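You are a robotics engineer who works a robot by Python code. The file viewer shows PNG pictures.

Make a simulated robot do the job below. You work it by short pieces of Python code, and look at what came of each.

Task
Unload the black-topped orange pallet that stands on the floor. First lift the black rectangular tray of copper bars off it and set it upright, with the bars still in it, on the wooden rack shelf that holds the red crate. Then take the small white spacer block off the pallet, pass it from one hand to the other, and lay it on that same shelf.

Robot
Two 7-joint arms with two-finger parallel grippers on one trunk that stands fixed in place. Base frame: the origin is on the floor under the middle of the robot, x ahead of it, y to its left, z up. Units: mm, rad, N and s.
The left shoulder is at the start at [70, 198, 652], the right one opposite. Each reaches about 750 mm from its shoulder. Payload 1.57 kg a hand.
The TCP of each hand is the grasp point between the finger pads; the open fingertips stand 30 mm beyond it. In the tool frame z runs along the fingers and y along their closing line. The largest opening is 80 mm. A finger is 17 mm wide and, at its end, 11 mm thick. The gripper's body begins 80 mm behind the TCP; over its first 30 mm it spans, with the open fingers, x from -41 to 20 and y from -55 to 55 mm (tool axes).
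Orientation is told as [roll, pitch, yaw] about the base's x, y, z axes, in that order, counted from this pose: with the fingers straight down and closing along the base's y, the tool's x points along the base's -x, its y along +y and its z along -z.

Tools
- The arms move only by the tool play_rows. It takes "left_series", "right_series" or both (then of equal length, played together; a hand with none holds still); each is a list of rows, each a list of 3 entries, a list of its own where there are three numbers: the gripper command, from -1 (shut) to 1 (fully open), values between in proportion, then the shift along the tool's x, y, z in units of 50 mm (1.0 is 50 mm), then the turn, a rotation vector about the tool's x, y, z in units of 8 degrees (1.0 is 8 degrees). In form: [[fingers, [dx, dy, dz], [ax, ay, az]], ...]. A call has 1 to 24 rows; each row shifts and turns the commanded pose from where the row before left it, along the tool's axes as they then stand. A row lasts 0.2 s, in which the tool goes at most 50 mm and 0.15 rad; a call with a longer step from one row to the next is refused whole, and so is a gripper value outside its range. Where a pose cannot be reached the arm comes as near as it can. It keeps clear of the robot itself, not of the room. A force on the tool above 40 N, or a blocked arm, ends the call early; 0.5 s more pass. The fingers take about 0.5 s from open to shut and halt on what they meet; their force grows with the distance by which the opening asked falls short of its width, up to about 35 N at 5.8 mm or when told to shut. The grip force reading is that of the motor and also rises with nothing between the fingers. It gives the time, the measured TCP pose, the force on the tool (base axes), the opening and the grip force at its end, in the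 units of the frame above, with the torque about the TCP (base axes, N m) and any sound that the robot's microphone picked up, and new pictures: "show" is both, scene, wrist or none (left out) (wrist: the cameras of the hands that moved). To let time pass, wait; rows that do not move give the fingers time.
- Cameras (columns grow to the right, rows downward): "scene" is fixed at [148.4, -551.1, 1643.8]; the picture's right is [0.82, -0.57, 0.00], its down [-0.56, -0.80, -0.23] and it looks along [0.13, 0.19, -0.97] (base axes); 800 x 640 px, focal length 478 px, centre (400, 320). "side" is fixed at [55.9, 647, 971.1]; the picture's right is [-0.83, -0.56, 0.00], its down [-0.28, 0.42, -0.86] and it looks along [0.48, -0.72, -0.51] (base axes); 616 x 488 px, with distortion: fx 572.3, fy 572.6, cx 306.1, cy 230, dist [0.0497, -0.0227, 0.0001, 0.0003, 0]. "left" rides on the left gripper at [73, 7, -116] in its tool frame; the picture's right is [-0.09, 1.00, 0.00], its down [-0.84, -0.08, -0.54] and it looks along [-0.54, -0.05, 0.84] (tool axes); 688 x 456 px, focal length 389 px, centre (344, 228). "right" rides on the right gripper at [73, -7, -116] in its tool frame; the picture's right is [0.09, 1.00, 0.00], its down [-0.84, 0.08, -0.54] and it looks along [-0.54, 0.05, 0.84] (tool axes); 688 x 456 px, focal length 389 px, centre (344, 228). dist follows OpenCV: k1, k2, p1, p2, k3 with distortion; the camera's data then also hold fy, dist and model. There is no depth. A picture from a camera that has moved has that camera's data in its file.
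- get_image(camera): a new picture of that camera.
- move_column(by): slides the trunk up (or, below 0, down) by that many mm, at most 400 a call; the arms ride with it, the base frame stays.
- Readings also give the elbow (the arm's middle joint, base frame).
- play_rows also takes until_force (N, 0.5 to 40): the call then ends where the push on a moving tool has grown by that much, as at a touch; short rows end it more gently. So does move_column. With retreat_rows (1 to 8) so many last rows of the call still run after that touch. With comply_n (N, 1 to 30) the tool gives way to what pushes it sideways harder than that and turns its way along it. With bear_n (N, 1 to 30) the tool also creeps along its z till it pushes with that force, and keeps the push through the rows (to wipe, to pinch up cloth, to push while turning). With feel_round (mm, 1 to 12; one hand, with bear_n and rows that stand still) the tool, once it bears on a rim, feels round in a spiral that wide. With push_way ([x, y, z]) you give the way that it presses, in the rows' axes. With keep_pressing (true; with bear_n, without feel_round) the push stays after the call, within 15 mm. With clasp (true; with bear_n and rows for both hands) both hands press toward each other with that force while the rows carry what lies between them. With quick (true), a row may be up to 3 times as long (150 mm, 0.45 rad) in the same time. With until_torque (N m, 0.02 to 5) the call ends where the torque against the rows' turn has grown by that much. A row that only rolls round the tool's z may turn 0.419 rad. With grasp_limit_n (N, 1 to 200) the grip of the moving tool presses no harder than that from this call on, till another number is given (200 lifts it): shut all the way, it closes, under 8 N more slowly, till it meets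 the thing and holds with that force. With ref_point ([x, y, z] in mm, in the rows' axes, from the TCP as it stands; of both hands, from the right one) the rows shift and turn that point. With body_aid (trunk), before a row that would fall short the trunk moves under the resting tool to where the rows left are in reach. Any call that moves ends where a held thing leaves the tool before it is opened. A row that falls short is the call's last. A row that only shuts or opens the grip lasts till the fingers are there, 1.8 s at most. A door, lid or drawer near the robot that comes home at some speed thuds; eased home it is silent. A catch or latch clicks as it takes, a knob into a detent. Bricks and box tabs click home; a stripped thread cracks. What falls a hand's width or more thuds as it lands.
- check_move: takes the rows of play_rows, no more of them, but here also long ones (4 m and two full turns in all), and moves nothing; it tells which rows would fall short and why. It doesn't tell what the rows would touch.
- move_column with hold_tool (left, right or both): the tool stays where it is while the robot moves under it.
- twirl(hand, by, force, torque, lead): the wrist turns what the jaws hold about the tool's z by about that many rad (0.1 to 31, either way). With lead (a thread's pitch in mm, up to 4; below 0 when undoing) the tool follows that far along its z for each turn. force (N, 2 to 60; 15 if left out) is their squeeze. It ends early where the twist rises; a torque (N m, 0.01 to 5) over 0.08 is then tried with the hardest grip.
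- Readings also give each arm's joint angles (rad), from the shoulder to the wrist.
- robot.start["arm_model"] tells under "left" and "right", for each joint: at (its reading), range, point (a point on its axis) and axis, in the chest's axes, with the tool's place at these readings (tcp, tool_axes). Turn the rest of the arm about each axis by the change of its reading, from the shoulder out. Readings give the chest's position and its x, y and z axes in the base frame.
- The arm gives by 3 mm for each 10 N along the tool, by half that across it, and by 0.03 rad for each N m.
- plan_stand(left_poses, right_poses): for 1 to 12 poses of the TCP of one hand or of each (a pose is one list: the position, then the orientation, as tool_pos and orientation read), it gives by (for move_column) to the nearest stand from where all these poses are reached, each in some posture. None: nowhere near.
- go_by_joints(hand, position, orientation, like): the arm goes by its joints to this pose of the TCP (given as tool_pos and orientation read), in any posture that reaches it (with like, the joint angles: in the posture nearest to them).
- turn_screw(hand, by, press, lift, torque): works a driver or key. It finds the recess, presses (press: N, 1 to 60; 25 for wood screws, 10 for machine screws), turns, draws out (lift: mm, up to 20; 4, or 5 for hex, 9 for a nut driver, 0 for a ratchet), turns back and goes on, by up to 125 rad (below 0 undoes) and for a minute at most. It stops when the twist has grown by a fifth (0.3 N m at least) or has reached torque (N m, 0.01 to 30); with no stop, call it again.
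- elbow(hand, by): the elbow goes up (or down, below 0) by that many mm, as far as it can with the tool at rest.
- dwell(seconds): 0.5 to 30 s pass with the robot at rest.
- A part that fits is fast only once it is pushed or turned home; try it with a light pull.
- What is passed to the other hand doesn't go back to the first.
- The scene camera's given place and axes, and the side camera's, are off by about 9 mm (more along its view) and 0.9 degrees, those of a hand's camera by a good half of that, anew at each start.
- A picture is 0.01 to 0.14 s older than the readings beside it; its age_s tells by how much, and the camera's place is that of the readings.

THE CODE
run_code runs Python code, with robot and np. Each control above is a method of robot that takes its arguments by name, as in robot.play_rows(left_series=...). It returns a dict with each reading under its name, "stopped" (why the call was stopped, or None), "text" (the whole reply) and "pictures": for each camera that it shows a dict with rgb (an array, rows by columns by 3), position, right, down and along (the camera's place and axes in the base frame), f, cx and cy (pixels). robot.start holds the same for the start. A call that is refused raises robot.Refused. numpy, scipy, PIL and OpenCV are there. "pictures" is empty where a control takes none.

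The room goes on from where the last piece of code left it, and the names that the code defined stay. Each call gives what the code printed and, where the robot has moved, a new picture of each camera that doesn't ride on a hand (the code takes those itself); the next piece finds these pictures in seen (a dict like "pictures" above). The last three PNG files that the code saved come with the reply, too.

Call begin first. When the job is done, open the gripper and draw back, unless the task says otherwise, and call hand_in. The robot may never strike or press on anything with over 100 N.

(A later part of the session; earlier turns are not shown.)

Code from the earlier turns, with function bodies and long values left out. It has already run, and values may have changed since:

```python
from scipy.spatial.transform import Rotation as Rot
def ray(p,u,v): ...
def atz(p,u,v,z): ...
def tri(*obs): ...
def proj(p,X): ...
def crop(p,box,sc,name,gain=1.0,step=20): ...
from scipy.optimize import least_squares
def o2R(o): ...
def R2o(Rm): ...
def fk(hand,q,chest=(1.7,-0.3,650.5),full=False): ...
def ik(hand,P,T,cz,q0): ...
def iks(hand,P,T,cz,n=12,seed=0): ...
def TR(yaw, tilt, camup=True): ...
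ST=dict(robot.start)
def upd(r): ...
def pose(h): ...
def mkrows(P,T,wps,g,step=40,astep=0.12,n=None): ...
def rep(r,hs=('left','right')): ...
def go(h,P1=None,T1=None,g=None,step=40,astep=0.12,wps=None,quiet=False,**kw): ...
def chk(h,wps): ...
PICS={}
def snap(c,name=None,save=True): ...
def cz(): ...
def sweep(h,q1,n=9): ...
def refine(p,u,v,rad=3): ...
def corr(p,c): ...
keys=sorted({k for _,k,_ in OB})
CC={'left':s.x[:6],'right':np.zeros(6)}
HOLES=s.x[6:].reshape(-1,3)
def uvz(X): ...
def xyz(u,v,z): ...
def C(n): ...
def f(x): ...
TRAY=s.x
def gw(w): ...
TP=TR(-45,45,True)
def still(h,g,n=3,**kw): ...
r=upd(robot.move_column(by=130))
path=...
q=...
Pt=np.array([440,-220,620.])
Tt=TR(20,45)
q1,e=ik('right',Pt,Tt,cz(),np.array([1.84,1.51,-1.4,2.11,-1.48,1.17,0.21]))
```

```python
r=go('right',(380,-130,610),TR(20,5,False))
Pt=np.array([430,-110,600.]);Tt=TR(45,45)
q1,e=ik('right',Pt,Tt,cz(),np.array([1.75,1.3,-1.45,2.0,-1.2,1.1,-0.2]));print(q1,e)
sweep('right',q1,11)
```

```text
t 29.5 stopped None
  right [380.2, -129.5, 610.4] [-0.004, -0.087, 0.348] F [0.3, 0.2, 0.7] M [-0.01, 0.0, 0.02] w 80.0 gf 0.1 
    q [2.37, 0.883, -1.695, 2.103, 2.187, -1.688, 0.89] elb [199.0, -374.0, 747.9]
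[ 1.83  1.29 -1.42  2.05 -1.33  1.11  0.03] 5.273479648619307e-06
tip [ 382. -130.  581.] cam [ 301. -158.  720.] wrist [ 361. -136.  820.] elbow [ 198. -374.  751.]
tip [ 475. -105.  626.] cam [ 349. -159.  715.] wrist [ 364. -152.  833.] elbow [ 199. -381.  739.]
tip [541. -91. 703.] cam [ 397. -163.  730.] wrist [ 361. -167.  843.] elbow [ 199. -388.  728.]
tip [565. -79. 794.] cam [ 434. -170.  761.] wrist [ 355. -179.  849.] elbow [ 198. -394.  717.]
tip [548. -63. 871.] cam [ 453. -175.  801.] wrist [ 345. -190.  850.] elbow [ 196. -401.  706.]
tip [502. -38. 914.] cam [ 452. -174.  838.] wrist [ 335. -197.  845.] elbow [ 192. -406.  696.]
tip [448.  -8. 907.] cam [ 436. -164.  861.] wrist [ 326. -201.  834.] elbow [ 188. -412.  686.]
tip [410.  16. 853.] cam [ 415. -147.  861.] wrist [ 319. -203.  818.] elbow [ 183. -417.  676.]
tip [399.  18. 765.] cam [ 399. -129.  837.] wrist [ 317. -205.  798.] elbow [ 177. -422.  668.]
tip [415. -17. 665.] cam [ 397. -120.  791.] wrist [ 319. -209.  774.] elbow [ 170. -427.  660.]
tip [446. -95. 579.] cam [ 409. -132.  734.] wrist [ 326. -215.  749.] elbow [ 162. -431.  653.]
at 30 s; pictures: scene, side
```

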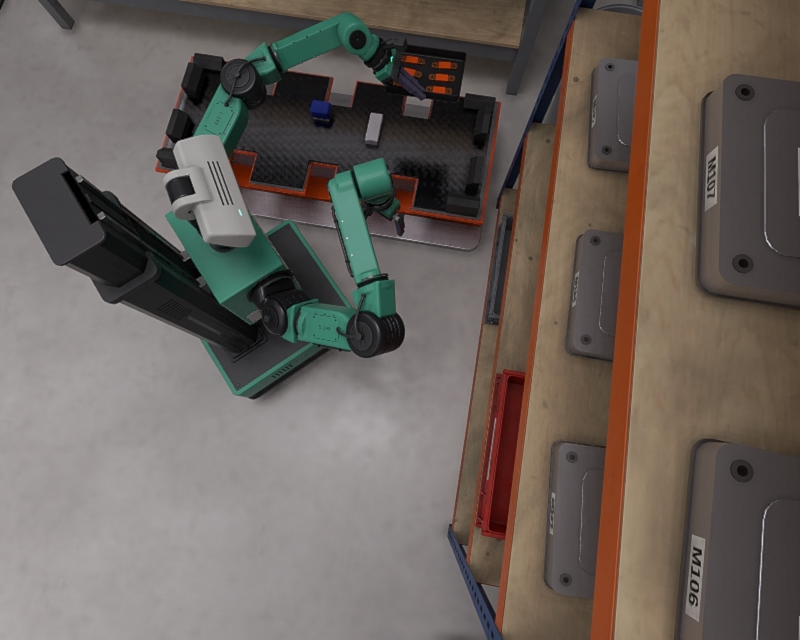

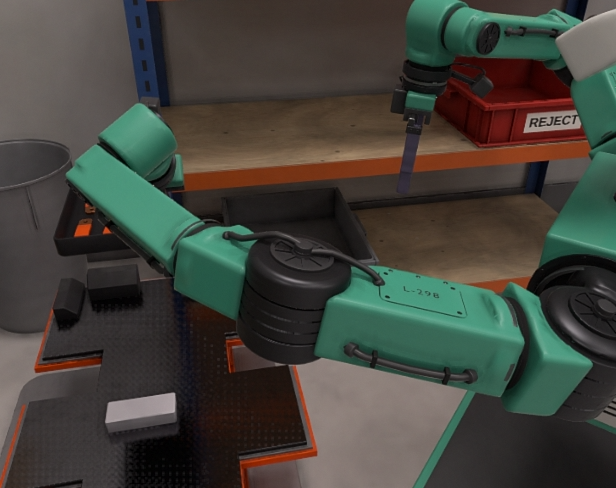

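```python
r=upd(robot.go_by_joints(hand='right',position=Pt.tolist(),orientation=R2o(Tt).tolist(),like=q1.tolist()));rep(r)
snap('right','R1');
chk('right',[((450,-230,610),TR(0,50)),(xyz(600,60,620),TR(-45,60))])
```

```text
t 34.3 stopped None
  left [658.4, 134.8, 578.6] [0.005, 0.786, 2.358] F [-0.4, 0.8, -4.1] M [-0.17, 0.19, -0.03] w 2.6 gf 35.0 
    q [1.82, 0.628, -1.78, 0.855, -0.906, 1.007, -0.693] elb [281.4, 323.5, 671.7]
  right [429.6, -108.7, 599.5] [-0.006, 0.785, -2.36] F [0.1, 0.5, 0.3] M [0.04, 0.03, 0.01] w 80.0 gf 0.0 
    q [1.749, 1.286, -1.321, 2.058, -1.349, 1.129, 0.038] elb [162.2, -431.4, 648.0]
every row is in reach
at 34 s; pictures: scene, side, R1.png
```

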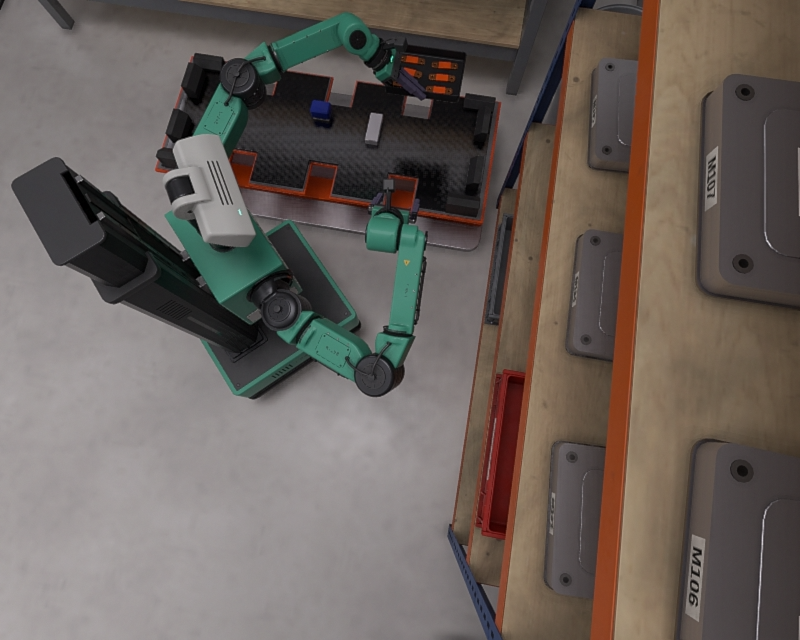

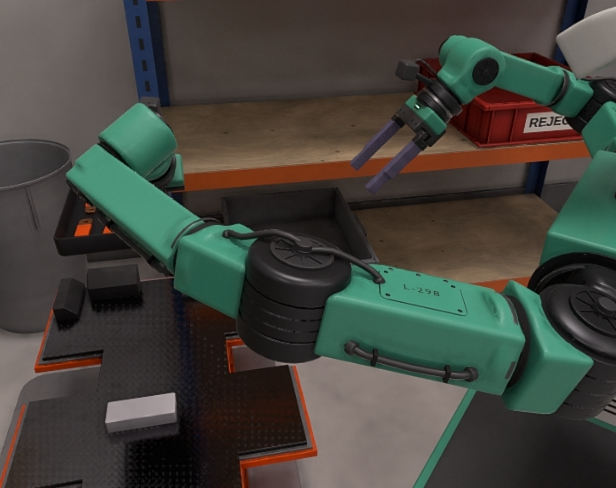

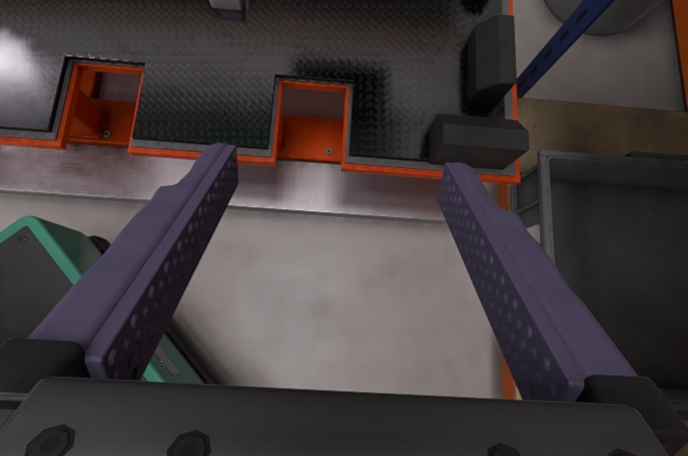

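```python
r=go('right',wps=[((450,-230,610),TR(0,50)),(xyz(610,40,620),TR(-45,60))])
snap('right','R2');
r=go('right',xyz(640,170,600),TR(-45,60))
snap('right','R3');
```

```text
t 37.6 stopped None
  right [459.8, -403.7, 621.3] [-0.004, 1.049, 2.352] F [-0.1, 0.3, 0.5] M [0.0, 0.0, -0.03] w 80.0 gf 0.1 
    q [1.751, 1.496, -1.22, 2.087, -2.327, 1.686, 1.126] elb [113.3, -446.0, 642.3]
t 39.1 stopped None
  right [573.4, -332.6, 601.2] [0.008, 1.046, 2.358] F [1.4, -0.3, 0.6] M [-0.01, -0.01, 0.02] w 80.0 gf 0.2 
    q [1.667, 0.976, -1.272, 1.669, -2.534, 1.7, 1.216] elb [228.0, -388.0, 651.2]
at 39 s; pictures: scene, side, R2.png, R3.png
```

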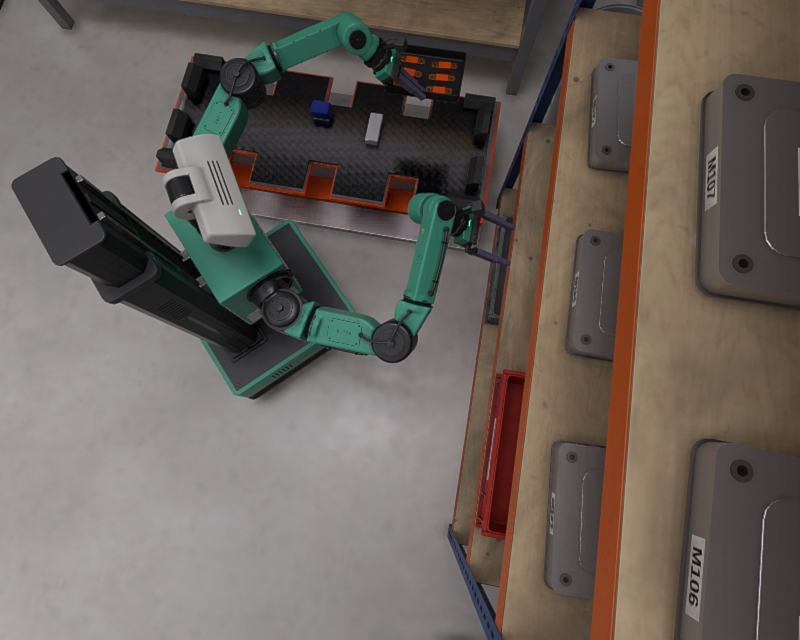

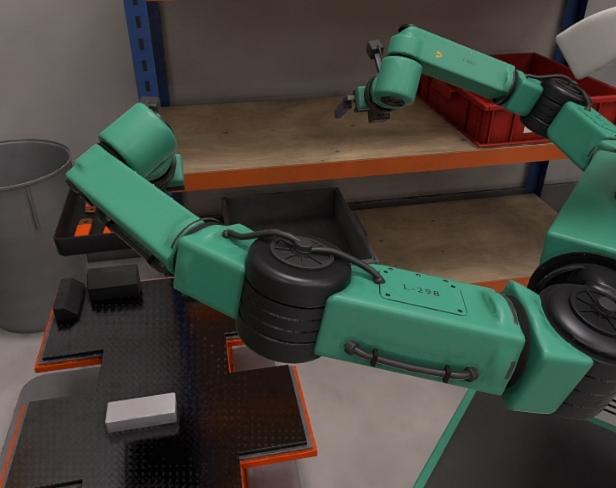

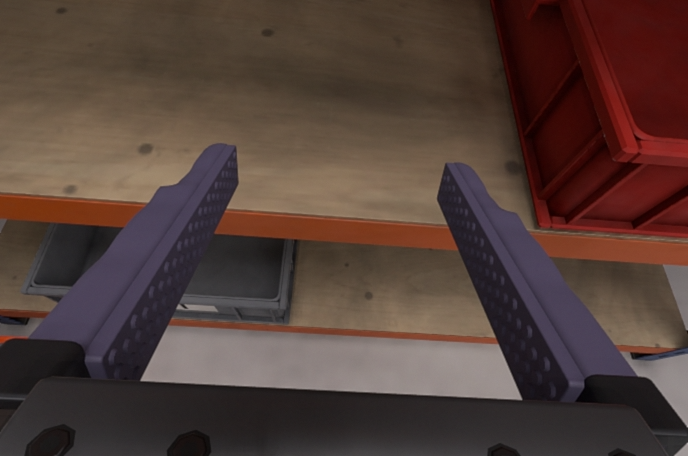

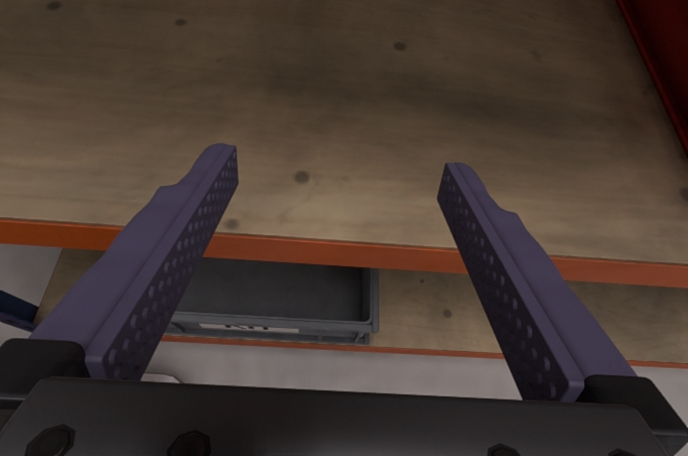

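```python
for a,b in [((146,149),(302,177)),((70,189),(232,224)),((267,33),(400,46)),((61,11),(181,22)),((513,168),(686,194))]:
    X,e=tri((C('R2'),*a),(C('R3'),*b));print(uvz(X),e)
print(tri((C('R2'),146,149),(C('R3'),302,177),(PICS['R0'],205,310)))
for z in (478,484):
  print('edge',[uvz(atz(C('R3'),*p,z)).round() for p in [(0,217),(300,238),(687,264)]],[uvz(atz(C('R2'),*p,z)).round() for p in [(0,193),(340,216),(687,241)]])
  print('crate',[uvz(atz(C('R2'),*p,z)).round() for p in [(538,228),(490,0)]])
print('crate top',uvz(atz(C('R2'),612,160,575)),uvz(atz(C('R2'),558,0,575)))
```

```text
[739.99 196.08 481.6 ] [1.0, 1.0]
[696.57 239.64 482.4 ] [0.8, 0.8]
[892.23 119.78 483.3 ] [1.1, 1.1]
[892.87 318.27 484.4 ] [1.1, 1.1]
[ 756.18 -112.01  478.1 ] [1.6, 1.6]
(array([ 664.5, -387.9,  474.4]), [4.0, 1.8, 5.0])
edge [array([692., 392., 478.]), array([693., 193., 478.]), array([695., -90., 478.])] [array([690., 291., 478.]), array([693.,  36., 478.]), array([ 695., -248.,  478.])]
crate [array([ 696., -123.,  478.]), array([ 992., -121.,  478.])]
edge [array([689., 386., 484.]), array([690., 193., 484.]), array([693., -84., 484.])] [array([687., 285., 484.]), array([690.,  37., 484.]), array([ 692., -241.,  484.])]
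crate [array([ 693., -119.,  484.]), array([ 982., -118.,  484.])]
crate top [ 689.62 -113.28  575.  ] [ 837.53 -112.83  575.  ]
at 39 s; pictures: none, as the robot has not moved
```

```python
r=go('right',wps=[(xyz(560,120,620),TR(-35,50)),((450,-250,630),TR(10,45)),((470,-200,630),TR(60,45))])
wl=[((520,120,560),TR(-65,45)),((345,14,530),TR(-90,45))]
chk('left',wl)
```

```text
t 43.0 stopped None
  right [469.2, -201.0, 627.3] [0.002, 0.787, -2.081] F [0.1, 0.6, -0.6] M [0.02, -0.01, 0.01] w 80.0 gf 0.2 
    q [1.459, 1.285, -1.038, 1.62, -1.08, 1.381, -0.674] elb [166.0, -429.0, 632.9]
every row is in reach
at 43 s; pictures: scene, side
```

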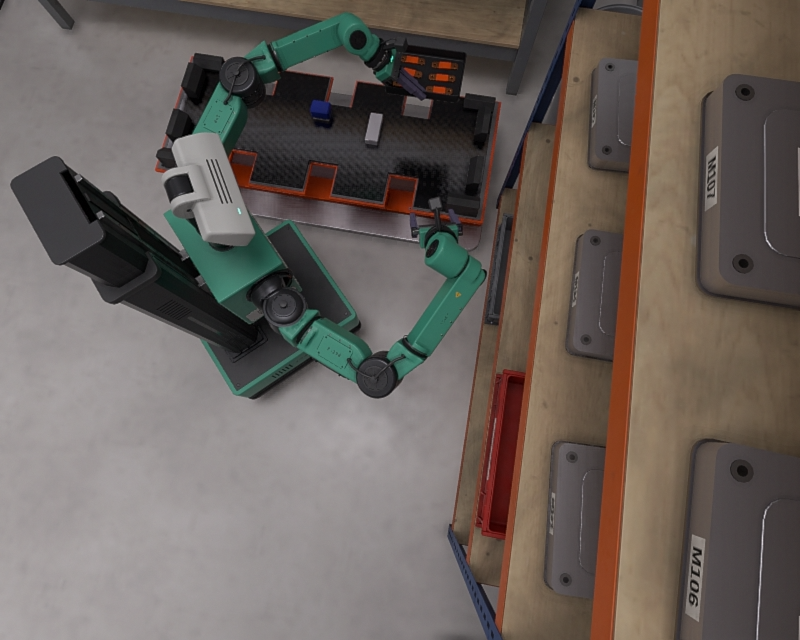

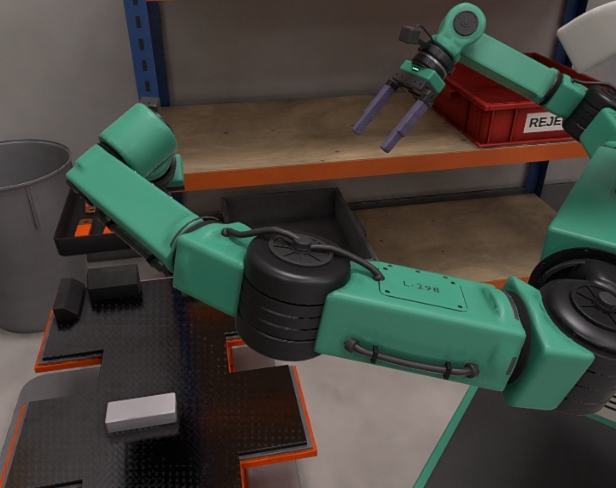

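```python
r=go('left',wps=wl[:1],step=14,astep=0.05)
r=go('left',wps=wl[1:],step=14,astep=0.05)
snap('left','L12');
snap('right','R4');
```

```text
t 45.7 stopped None
  left [521.6, 119.9, 562.4] [-0.008, 0.78, 2.008] F [0.1, -0.5, -3.7] M [-0.05, 0.31, -0.04] w 2.6 gf 35.1 
    q [1.827, 1.045, -1.705, 1.524, -0.939, 1.052, -0.766] elb [216.2, 402.0, 655.0]
t 49.1 stopped None
  left [343.5, 13.6, 527.4] [-0.005, 0.793, 1.565] F [0.1, 0.0, -3.5] M [0.02, 0.24, -0.03] w 2.6 gf 34.6 
    q [1.742, 1.127, -1.686, 2.107, -0.97, 0.937, -0.775] elb [202.8, 412.5, 643.6]
  ERR 3.0 0.009 t: 49.1
left_tool_pos: [343.5, 13.6, 527.4]
left_orientation: [-0.005, 0.793, 1.565]
left_ft_force: [0.1, 0.0, -3.5]
left_moment: [0.02, 0.24, -0.03]
left_width: 2.6
left_grasp_force: 34.6
left_joint angles: [1.742, 1.127, -1.686, 2.107, -0.97, 0.937, -0.775]
left_elbow: [202.8, 412.5, 643.6]
right_tool_pos: [468.1, -201.7, 627.4]
right_orientation: [0.003, 0.786, -2.086]
right_ft_force: [-0.2, -0
at 49 s; pictures: scene, side, L12.png, R4.png
```

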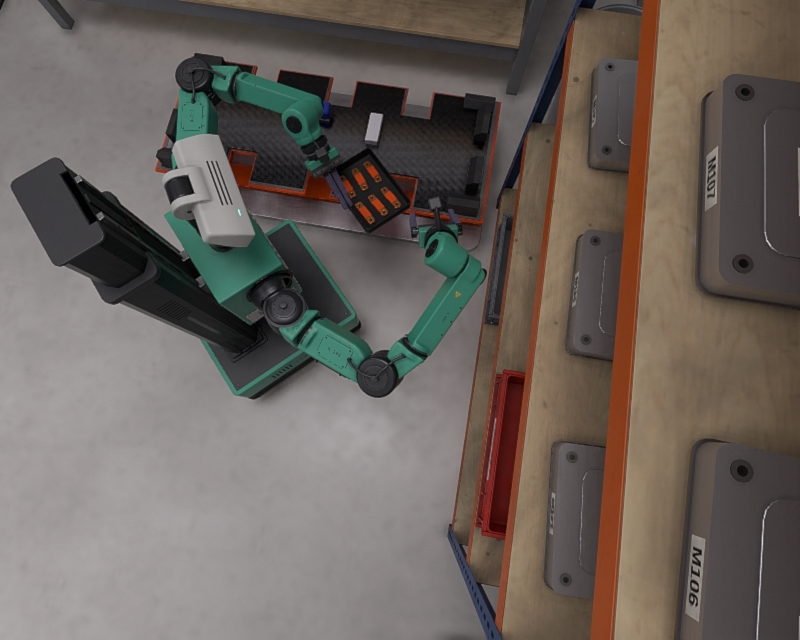

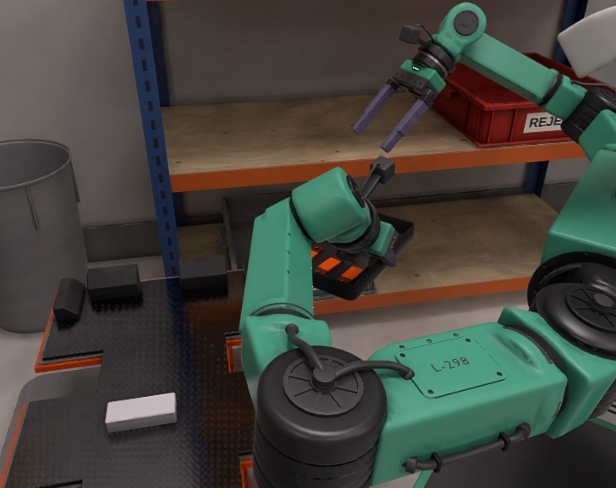

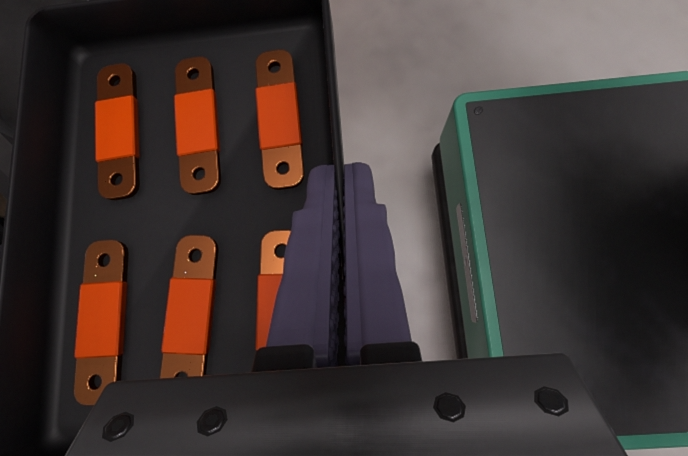

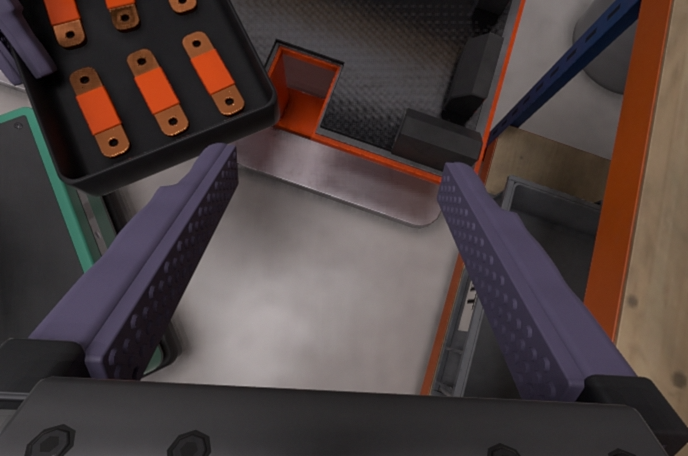

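```python
# tray frame: origin rim centre, a=long axis (orig +u), b=orig +v, c=up
HT={k:uvz(X)-np.array([TRAY[0],TRAY[1],TRAY[5]]) for k,X in zip(keys,HOLES)}
def traypose(obs,O0,yaw0):
    R00=Rot.from_euler('z',yaw0,degrees=True).as_matrix()
    def f(x):
        Rm=Rot.from_rotvec(x[3:]).as_matrix()@R00
        return np.concatenate([proj(C(n),x[:3]+Rm@HT[k])-refine(PICS[n],*uv,rad=rad) for n,rad,d in obs for k,uv in d.items()])
    s=least_squares(f,np.r_[O0,0,0,0]);print('tray',s.x[:3],'rot deg',np.degrees(s.x[3:]),'rms',np.sqrt(np.mean(s.fun**2)).round(2))
    return s.x[:3],Rot.from_rotvec(s.x[3:]).as_matrix()@R00
oL={(0,3):(274,66),(0,2):(283,168),(0,1):(281,251),(1,3):(194,73),(1,2):(198,173),(1,1):(195,255),(2,3):(114,79),(2,2):(116,179),(2,1):(104,259),(2,0):(95,382)}
O,RT=traypose([('L12',8,oL)],(413,0,522),-90)
oR={(0,3):(114,144),(0,2):(85,81),(0,1):(71,35),(1,3):(173,122),(1,2):(144,61),(1,1):(125,17),(2,3):(229,103),(2,2):(197,43)}
traypose([('R4',6,oR)],(413,0,522),-90)
print('far wall mid',O+RT@np.array([0,69.25,0]),'near wall',O+RT@np.array([0,-69.25,0]))
W=O+RT@np.array([0,69.25,0])
TH=TR(90,45)
r=go('right',wps=[((W[0],-90,600),TR(80,45)),((W[0],W[1]-15,W[2]+48),TH)],g=gw(20),step=20,astep=0.08)
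snap('right','R5');snap('left','L13');
```

```text
tray [412.8   -0.07 521.81] rot deg [-0.27  0.76  0.15] rms 0.24
tray [412.32   3.5  528.49] rot deg [-0.42  0.19  0.54] rms 0.37
far wall mid [482.05   0.11 520.89] near wall [343.56  -0.24 522.73]
t 51.8 stopped None
  right [482.5, -12.8, 569.0] [-0.003, 0.784, -1.574] F [-0.2, 0.4, 0.0] M [0.01, 0.01, 0.0] w 19.6 gf 0.2 
    q [1.429, 0.674, -1.143, 1.367, -1.143, 1.379, -0.892] elb [279.4, -334.1, 611.5]
at 52 s; pictures: scene, side, R5.png, L13.png
```

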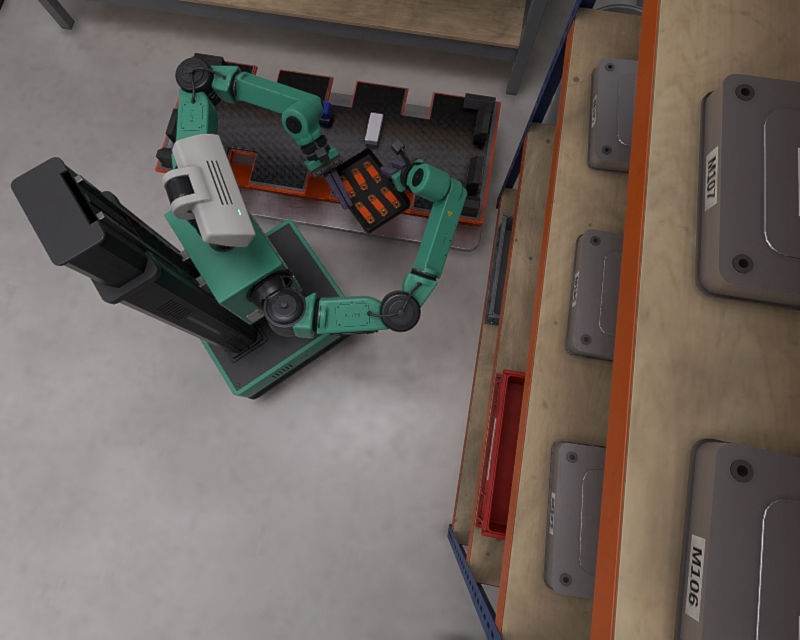

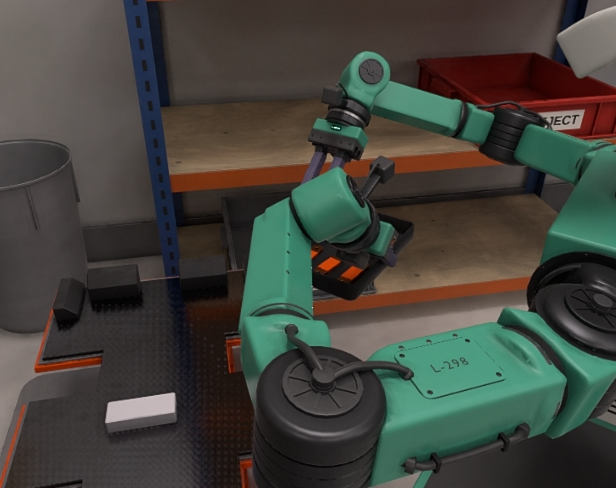

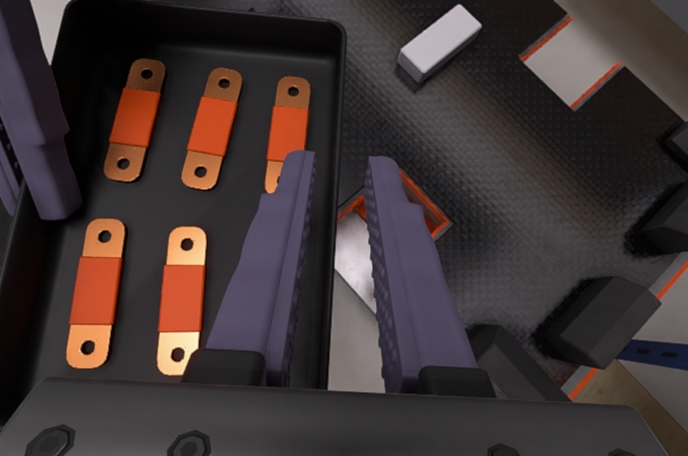

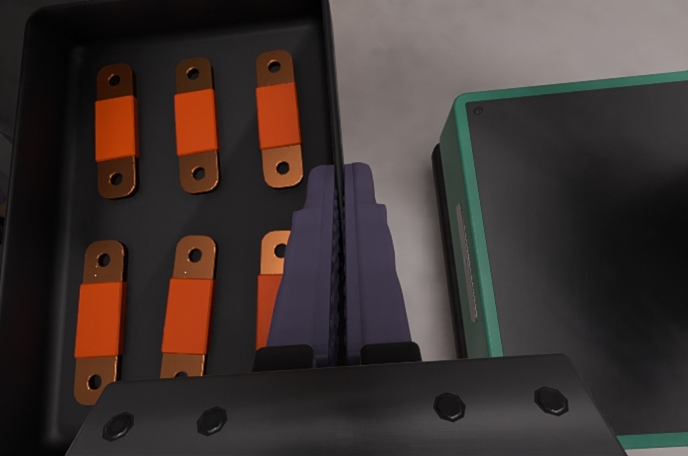

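```python
oR5={(0,0):(146,74),(0,1):(123,164),(0,2):(104,236),(0,3):(88,348),(1,0):(224,83),(1,1):(201,171),(1,2):(187,244),(1,3):(177,354),(2,0):(292,91)}
pts=[('R4',O+RT@HT[k],refine(PICS['R4'],*uv,rad=6)) for k,uv in oR.items()]+[('R5',O+RT@HT[k],refine(PICS['R5'],*uv,rad=8)) for k,uv in oR5.items()]
def f(c): return np.r_[np.concatenate([proj(corr(PICS[n],c),X)-uv for n,X,uv in pts]),c[:3]/4,c[3:]/0.008]
s=least_squares(f,np.zeros(6));print(s.x[:3],np.degrees(s.x[3:]),np.sqrt(np.mean(s.fun**2)))
CC['right']=s.x
for a,b in [((146,149),(302,177)),((267,33),(400,46))]:
    X,e=tri((C('R2'),*a),(C('R3'),*b));print(uvz(X),e)
print('edge',[uvz(atz(C('R3'),*p,X[2])).round() for p in [(0,217),(300,238),(687,264)]])
r=go('right',(W[0],W[1]-15,W[2]+22),TH,step=6,until_force=3)
snap('right','R6');
r=go('right',(W[0],W[1]-15,W[2]+5.5),TH,step=4,until_force=2.5);rep(r,('left',))
snap('right','R7');
```

```text
[-0.69  3.41  4.76] [-0.27  0.28  0.18] 0.593550098251122
[739.   194.67 474.  ] [0.9, 0.9]
[890.89 117.31 475.7 ] [1.2, 1.2]
edge [array([689., 386., 476.]), array([689., 192., 476.]), array([691., -88., 476.])]
t 53.2 stopped None
  right [483.6, -15.6, 543.4] [-0.003, 0.783, -1.579] F [-0.1, -0.3, -0.5] M [0.0, 0.0, -0.01] w 19.6 gf 0.1 
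    q [1.37, 0.698, -1.152, 1.395, -1.159, 1.337, -0.923] elb [277.7, -337.2, 595.1]
t 54.7 stopped None
  right [479.9, -14.5, 525.2] [0.002, 0.791, -1.566] F [0.1, 0.0, 0.5] M [-0.01, 0.03, -0.01] w 19.6 gf 0.0 
    q [1.325, 0.716, -1.155, 1.422, -1.166, 1.302, -0.949] elb [272.4, -344.5, 589.5]
t 54.7 stopped None
  left [343.8, 14.0, 527.5] [-0.005, 0.793, 1.565] F [0.5, -0.2, -4.3] M [0.06, 0.29, 0.03] w 2.6 gf 35.3 
    q [1.744, 1.129, -1.686, 2.107, -0.97, 0.939, -0.775] elb [198.8, 409.8, 644.1]
at 55 s; pictures: scene, side, R6.png, R7.png
```

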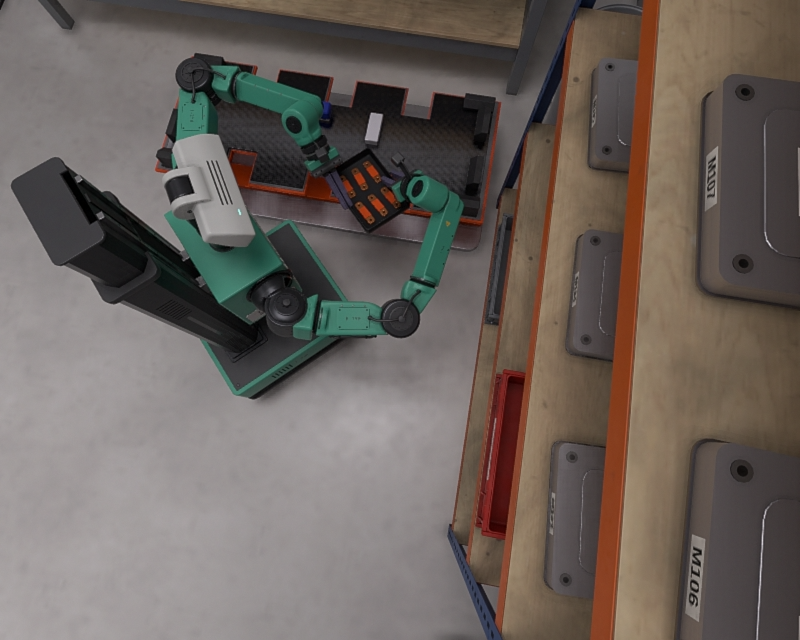

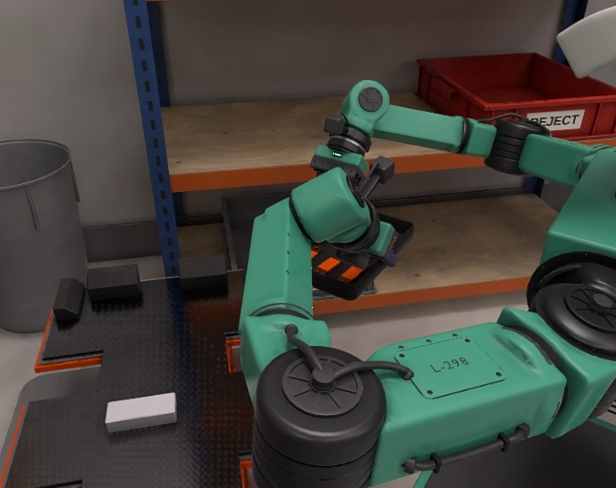

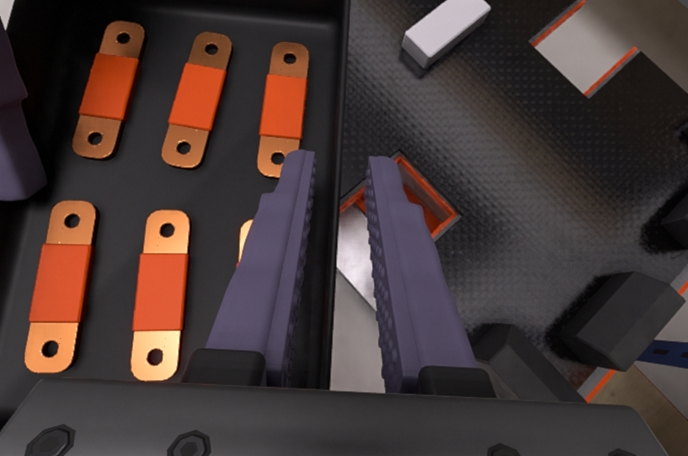

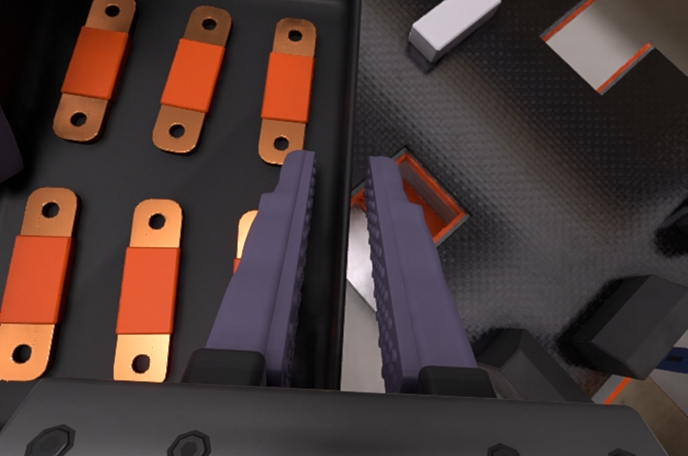

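```python
P,T=pose('right')
r=go('right',P+np.array([2.2,0,0]),T,step=2)
snap('right','R8');
r=still('right',-1,4);rep(r,('left',))
snap('right','R9');
```

```text
t 55.3 stopped None
  right [482.3, -13.9, 526.2] [0.001, 0.791, -1.565] F [1.1, -0.2, 0.1] M [-0.04, 0.0, 0.0] w 19.6 gf 0.1 
    q [1.326, 0.705, -1.155, 1.407, -1.166, 1.306, -0.956] elb [276.0, -342.3, 587.7]
t 56.7 stopped None
  right [482.6, -14.3, 526.5] [-0.002, 0.788, -1.564] F [-2.3, 0.3, 0.5] M [-0.02, 0.14, 0.1] w 2.3 gf 34.8 
    q [1.332, 0.702, -1.157, 1.4, -1.166, 1.312, -0.958] elb [274.5, -339.1, 587.1]
t 56.7 stopped None
  left [346.7, 15.8, 528.6] [-0.004, 0.79, 1.567] F [3.1, 0.4, -5.0] M [0.07, 0.23, 0.02] w 2.6 gf 35.0 
    q [1.744, 1.127, -1.686, 2.105, -0.972, 0.937, -0.773] elb [200.1, 409.1, 647.1]
at 57 s; pictures: scene, side, R8.png, R9.png
```

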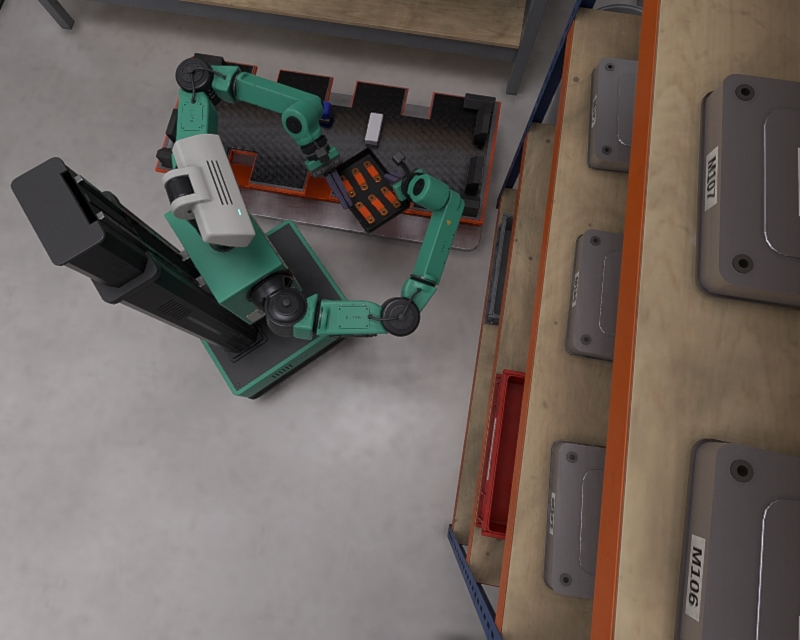

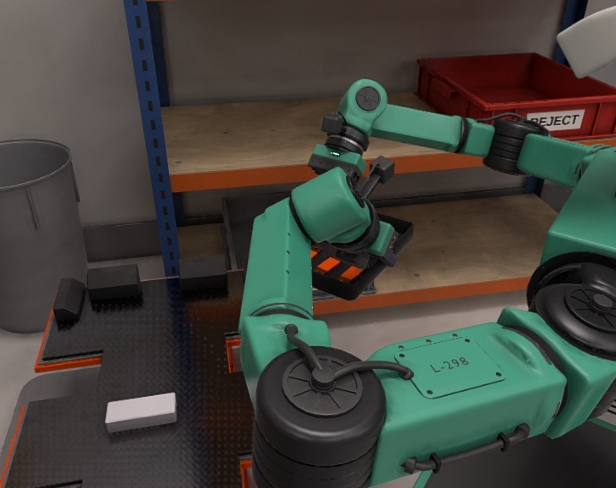

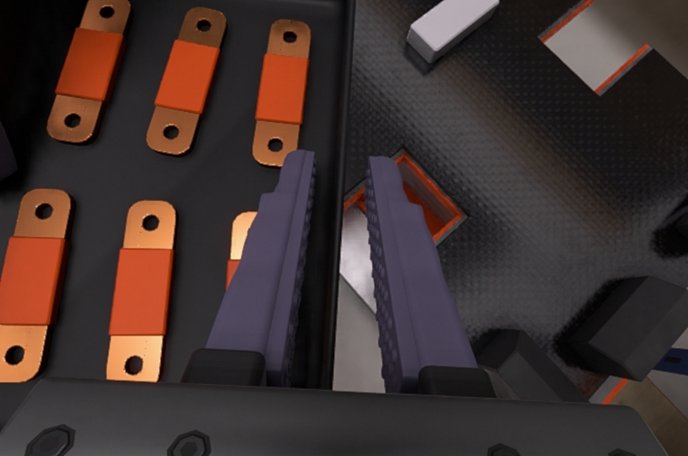

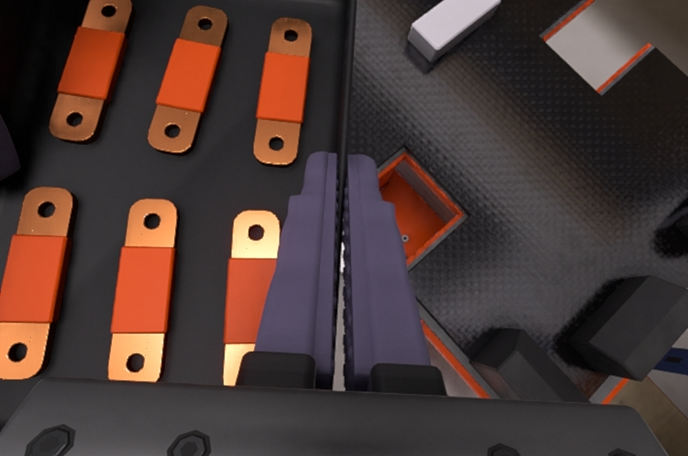

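```python
r=still('left',gw(18),4)
r=upd(robot.dwell(seconds=0.6));rep(r)
if r['right_ft_force'][2]<-2.5:
    P,T=pose('left')
    r=go('left',P+np.array([0,20,55]),T,step=10,until_force=4);rep(r,('right',))
snap('right','R10');
```

```text
t 58.4 stopped None
  left [344.4, 14.1, 528.0] [0.0, 0.79, 1.571] F [-0.4, 0.7, 0.2] M [0.0, 0.02, -0.03] w 17.4 gf 0.1 
    q [1.742, 1.126, -1.686, 2.107, -0.972, 0.937, -0.77] elb [200.1, 409.1, 647.1]
t 59.0 stopped None
  left [344.4, 14.1, 528.1] [0.0, 0.79, 1.571] F [0.7, -0.1, 0.2] M [-0.01, -0.01, 0.03] w 17.4 gf 0.1 
    q [1.744, 1.126, -1.686, 2.107, -0.972, 0.937, -0.77] elb [200.1, 409.1, 647.1]
  right [483.2, -14.1, 524.2] [0.015, 0.786, -1.553] F [0.9, -0.4, 0.1] M [-0.04, -0.27, 0.03] w 2.3 gf 34.9 
    q [1.326, 0.707, -1.157, 1.412, -1.175, 1.3, -0.958] elb [272.8, -342.8, 587.0]
at 59 s; pictures: scene, side, R10.png
```

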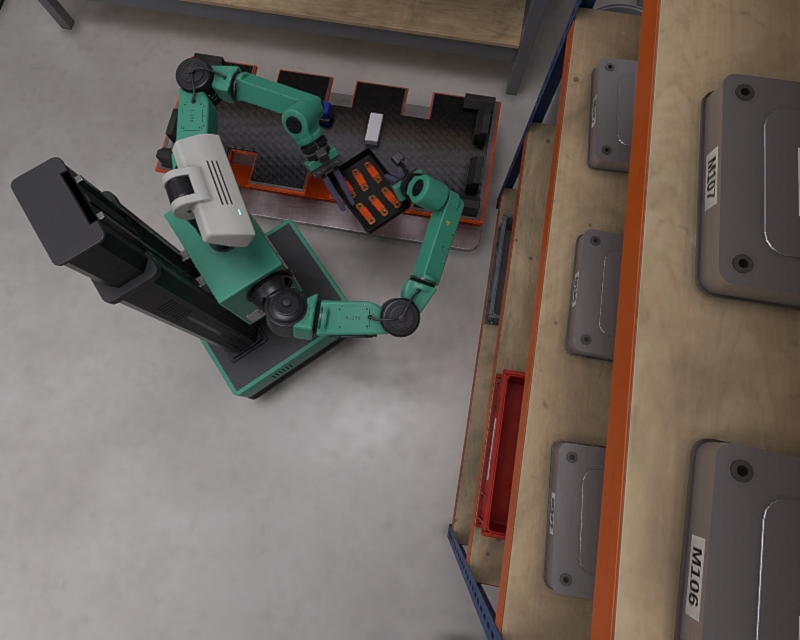

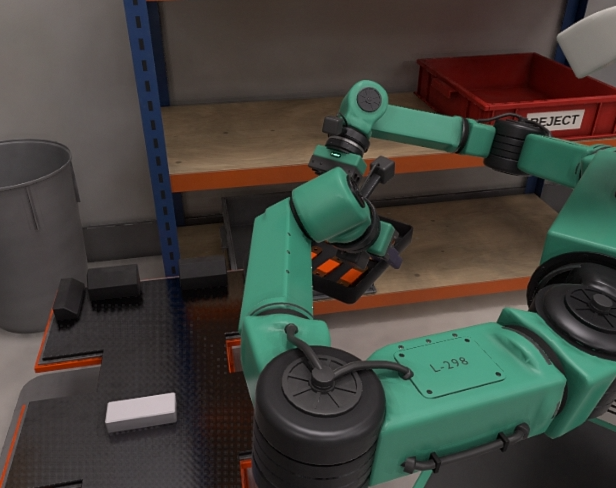

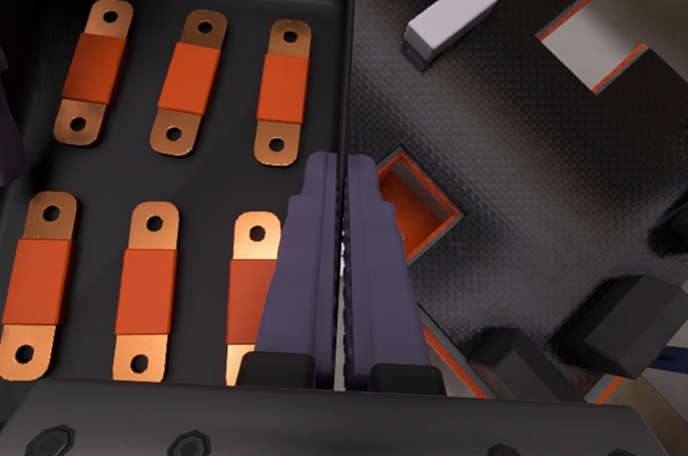

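```python
r=upd(robot.dwell(seconds=1.5));print(r['text'])
snap('left','L14');snap('right','R11');
```

```text
t: 60.5
left_tool_pos: [344.4, 14.1, 528.1]
left_orientation: [0.0, 0.79, 1.571]
left_ft_force: [0.7, -1.1, -0.7]
left_mean force: [0.0, 0.18, -0.15]
left_moment: [0.02, 0.03, -0.02]
left_width: 17.4
left_grasp_force: 0.2
left_joint angles: [1.744, 1.126, -1.686, 2.107, -0.972, 0.937, -0.768]
left_elbow: [200.1, 409.1, 647.1]
right_tool_pos: [483.2, -14.1, 524.2]
right_orientation: [0.015, 0.786, -1.555]
right_ft_force: [0.5, 0.1, 0.7]
right_mean force: [-0.28, 0.11, -0.23]
right_moment: [-0.07, -0.26, 0.02]
right_width: 2.5
right_grasp_force: 34.7
right_joint angles: [1.326, 0.707, -1.157, 1.412, -1.175, 1.3, -0.958]
right_elbow: [272.8, -342.8, 587.0]
trunk travel left (down, up): [-197.0, 743.0]
chest position: [2.4, -0.3, 625.4]
chest axes: [[1.0, 0.0, -0.0031], [0.0, 1.0, -0.0001], [0.0031, 0.0001, 1.0]]
at 61 s; pictures: scene, side, L14.png, R11.png
```

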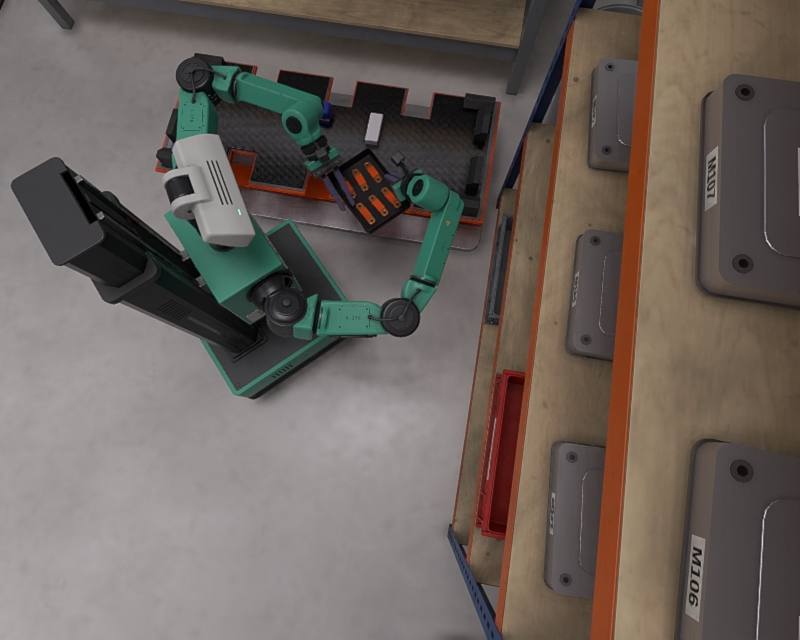

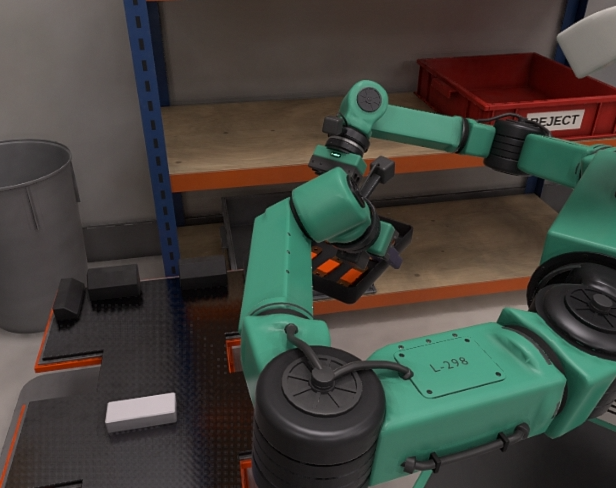

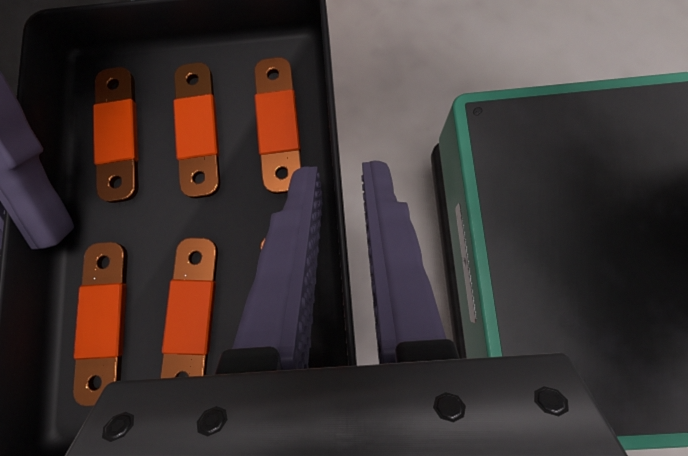

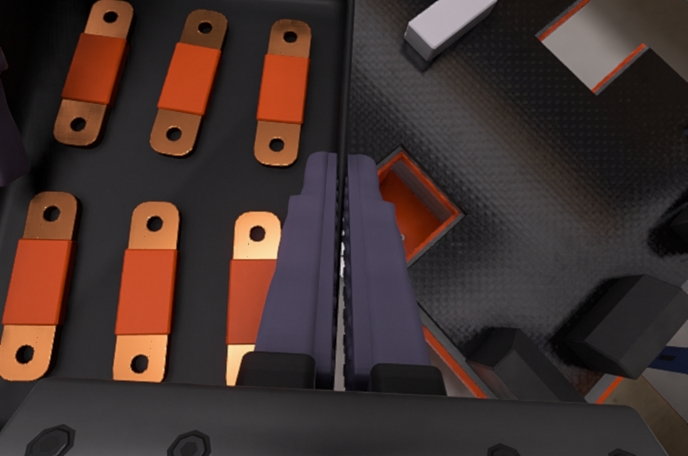

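```python
P,T=pose('left')
r=go('left',P+np.array([0,20,55]),T,step=10,until_force=4)
if not r['stopped']:
    r=go('left',(380,230,620),TR(-70,45),step=30)
rep(r,('right',))
snap('right','R12');
wr=[((480,-110,560),TR(60,45)),((450,-210,570),TR(25,45)),((440,-270,570),TR(-10,45)),(xyz(560,105,560),TR(-45,45)),(xyz(700,110,550),TR(-45,45)),(xyz(800,110,535),TR(-45,45)),(xyz(800,110,505),TR(-45,45))]
chk('right',wr)
# clearance of tray corners on the way
for P,T in wr:
    h=T[:,2].copy();h[2]=0;h/=np.linalg.norm(h);l=np.array([-h[1],h[0],0])
    cs=[np.array(P)+h*(14+a)+l*b for a in(-100,100) for b in (0,140)]
    print([c[:2].round().tolist() for c in cs],'max u',max(uvz(c)[0] for c in cs).round())
```

```text
t 63.2 stopped None
  left [345.7, 35.3, 584.0] [0.001, 0.792, 1.572] F [-0.6, 0.6, 0.1] M [-0.01, 0.05, -0.02] w 17.4 gf 0.1 
    q [1.827, 1.162, -1.583, 2.058, -0.866, 1.1, -0.749] elb [190.8, 418.1, 656.7]
t 65.2 stopped None
  left [379.7, 225.9, 620.3] [0.0, 0.788, 1.918] F [-0.2, 1.0, -0.1] M [0.02, -0.01, 0.0] w 17.4 gf 0.0 
    q [1.82, 1.606, -1.445, 1.847, -0.846, 1.442, -0.888] elb [86.4, 448.9, 632.8]
  ERR 4.1 0.003 t: 65.2
left_tool_pos: [379.7, 225.9, 620.3]
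left_orientation: [0.0, 0.788, 1.918]
left_ft_force: [-0.2, 1.0, -0.1]
left_moment: [0.02, -0.01, 0.0]
left_width: 17.4
left_grasp_force: 0.0
left_joint angles: [1.82, 1.606, -1.445, 1.847, -0.846, 1.442, -0.888]
left_elbow: [86.4, 448.9, 632.8]
right_tool_pos: [483.2, -13.9, 524.2]
right_orientation: [0.015, 0.786, -1.555]
right_ft_force: [0.2, 1.1, 0.
t 65.2 stopped None
  right [483.2, -13.9, 524.2] [0.015, 0.786, -1.555] F [0.2, 1.1, 0.5] M [-0.09, -0.3, -0.01] w 2.5 gf 35.2 
    q [1.326, 0.707, -1.157, 1.41, -1.175, 1.3, -0.96] elb [272.8, -342.8, 587.0]
every row is in reach
[[437.0, -184.0], [316.0, -114.0], [537.0, -11.0], [416.0, 59.0]] max u 439.0
[[372.0, -246.0], [313.0, -119.0], [553.0, -162.0], [494.0, -35.0]] max u 506.0
[[355.0, -255.0], [380.0, -117.0], [552.0, -290.0], [577.0, -152.0]] max u 595.0
[[409.0, -261.0], [508.0, -162.0], [551.0, -402.0], [650.0, -303.0]] max u 674.0
[[512.0, -356.0], [611.0, -257.0], [653.0, -498.0], [752.0, -399.0]] max u 814.0
[[583.0, -427.0], [682.0, -328.0], [724.0, -569.0], [823.0, -470.0]] max u 914.0
[[583.0, -427.0], [682.0, -328.0], [724.0, -569.0], [823.0, -470.0]] max u 914.0
at 65 s; pictures: scene, side, R12.png
```

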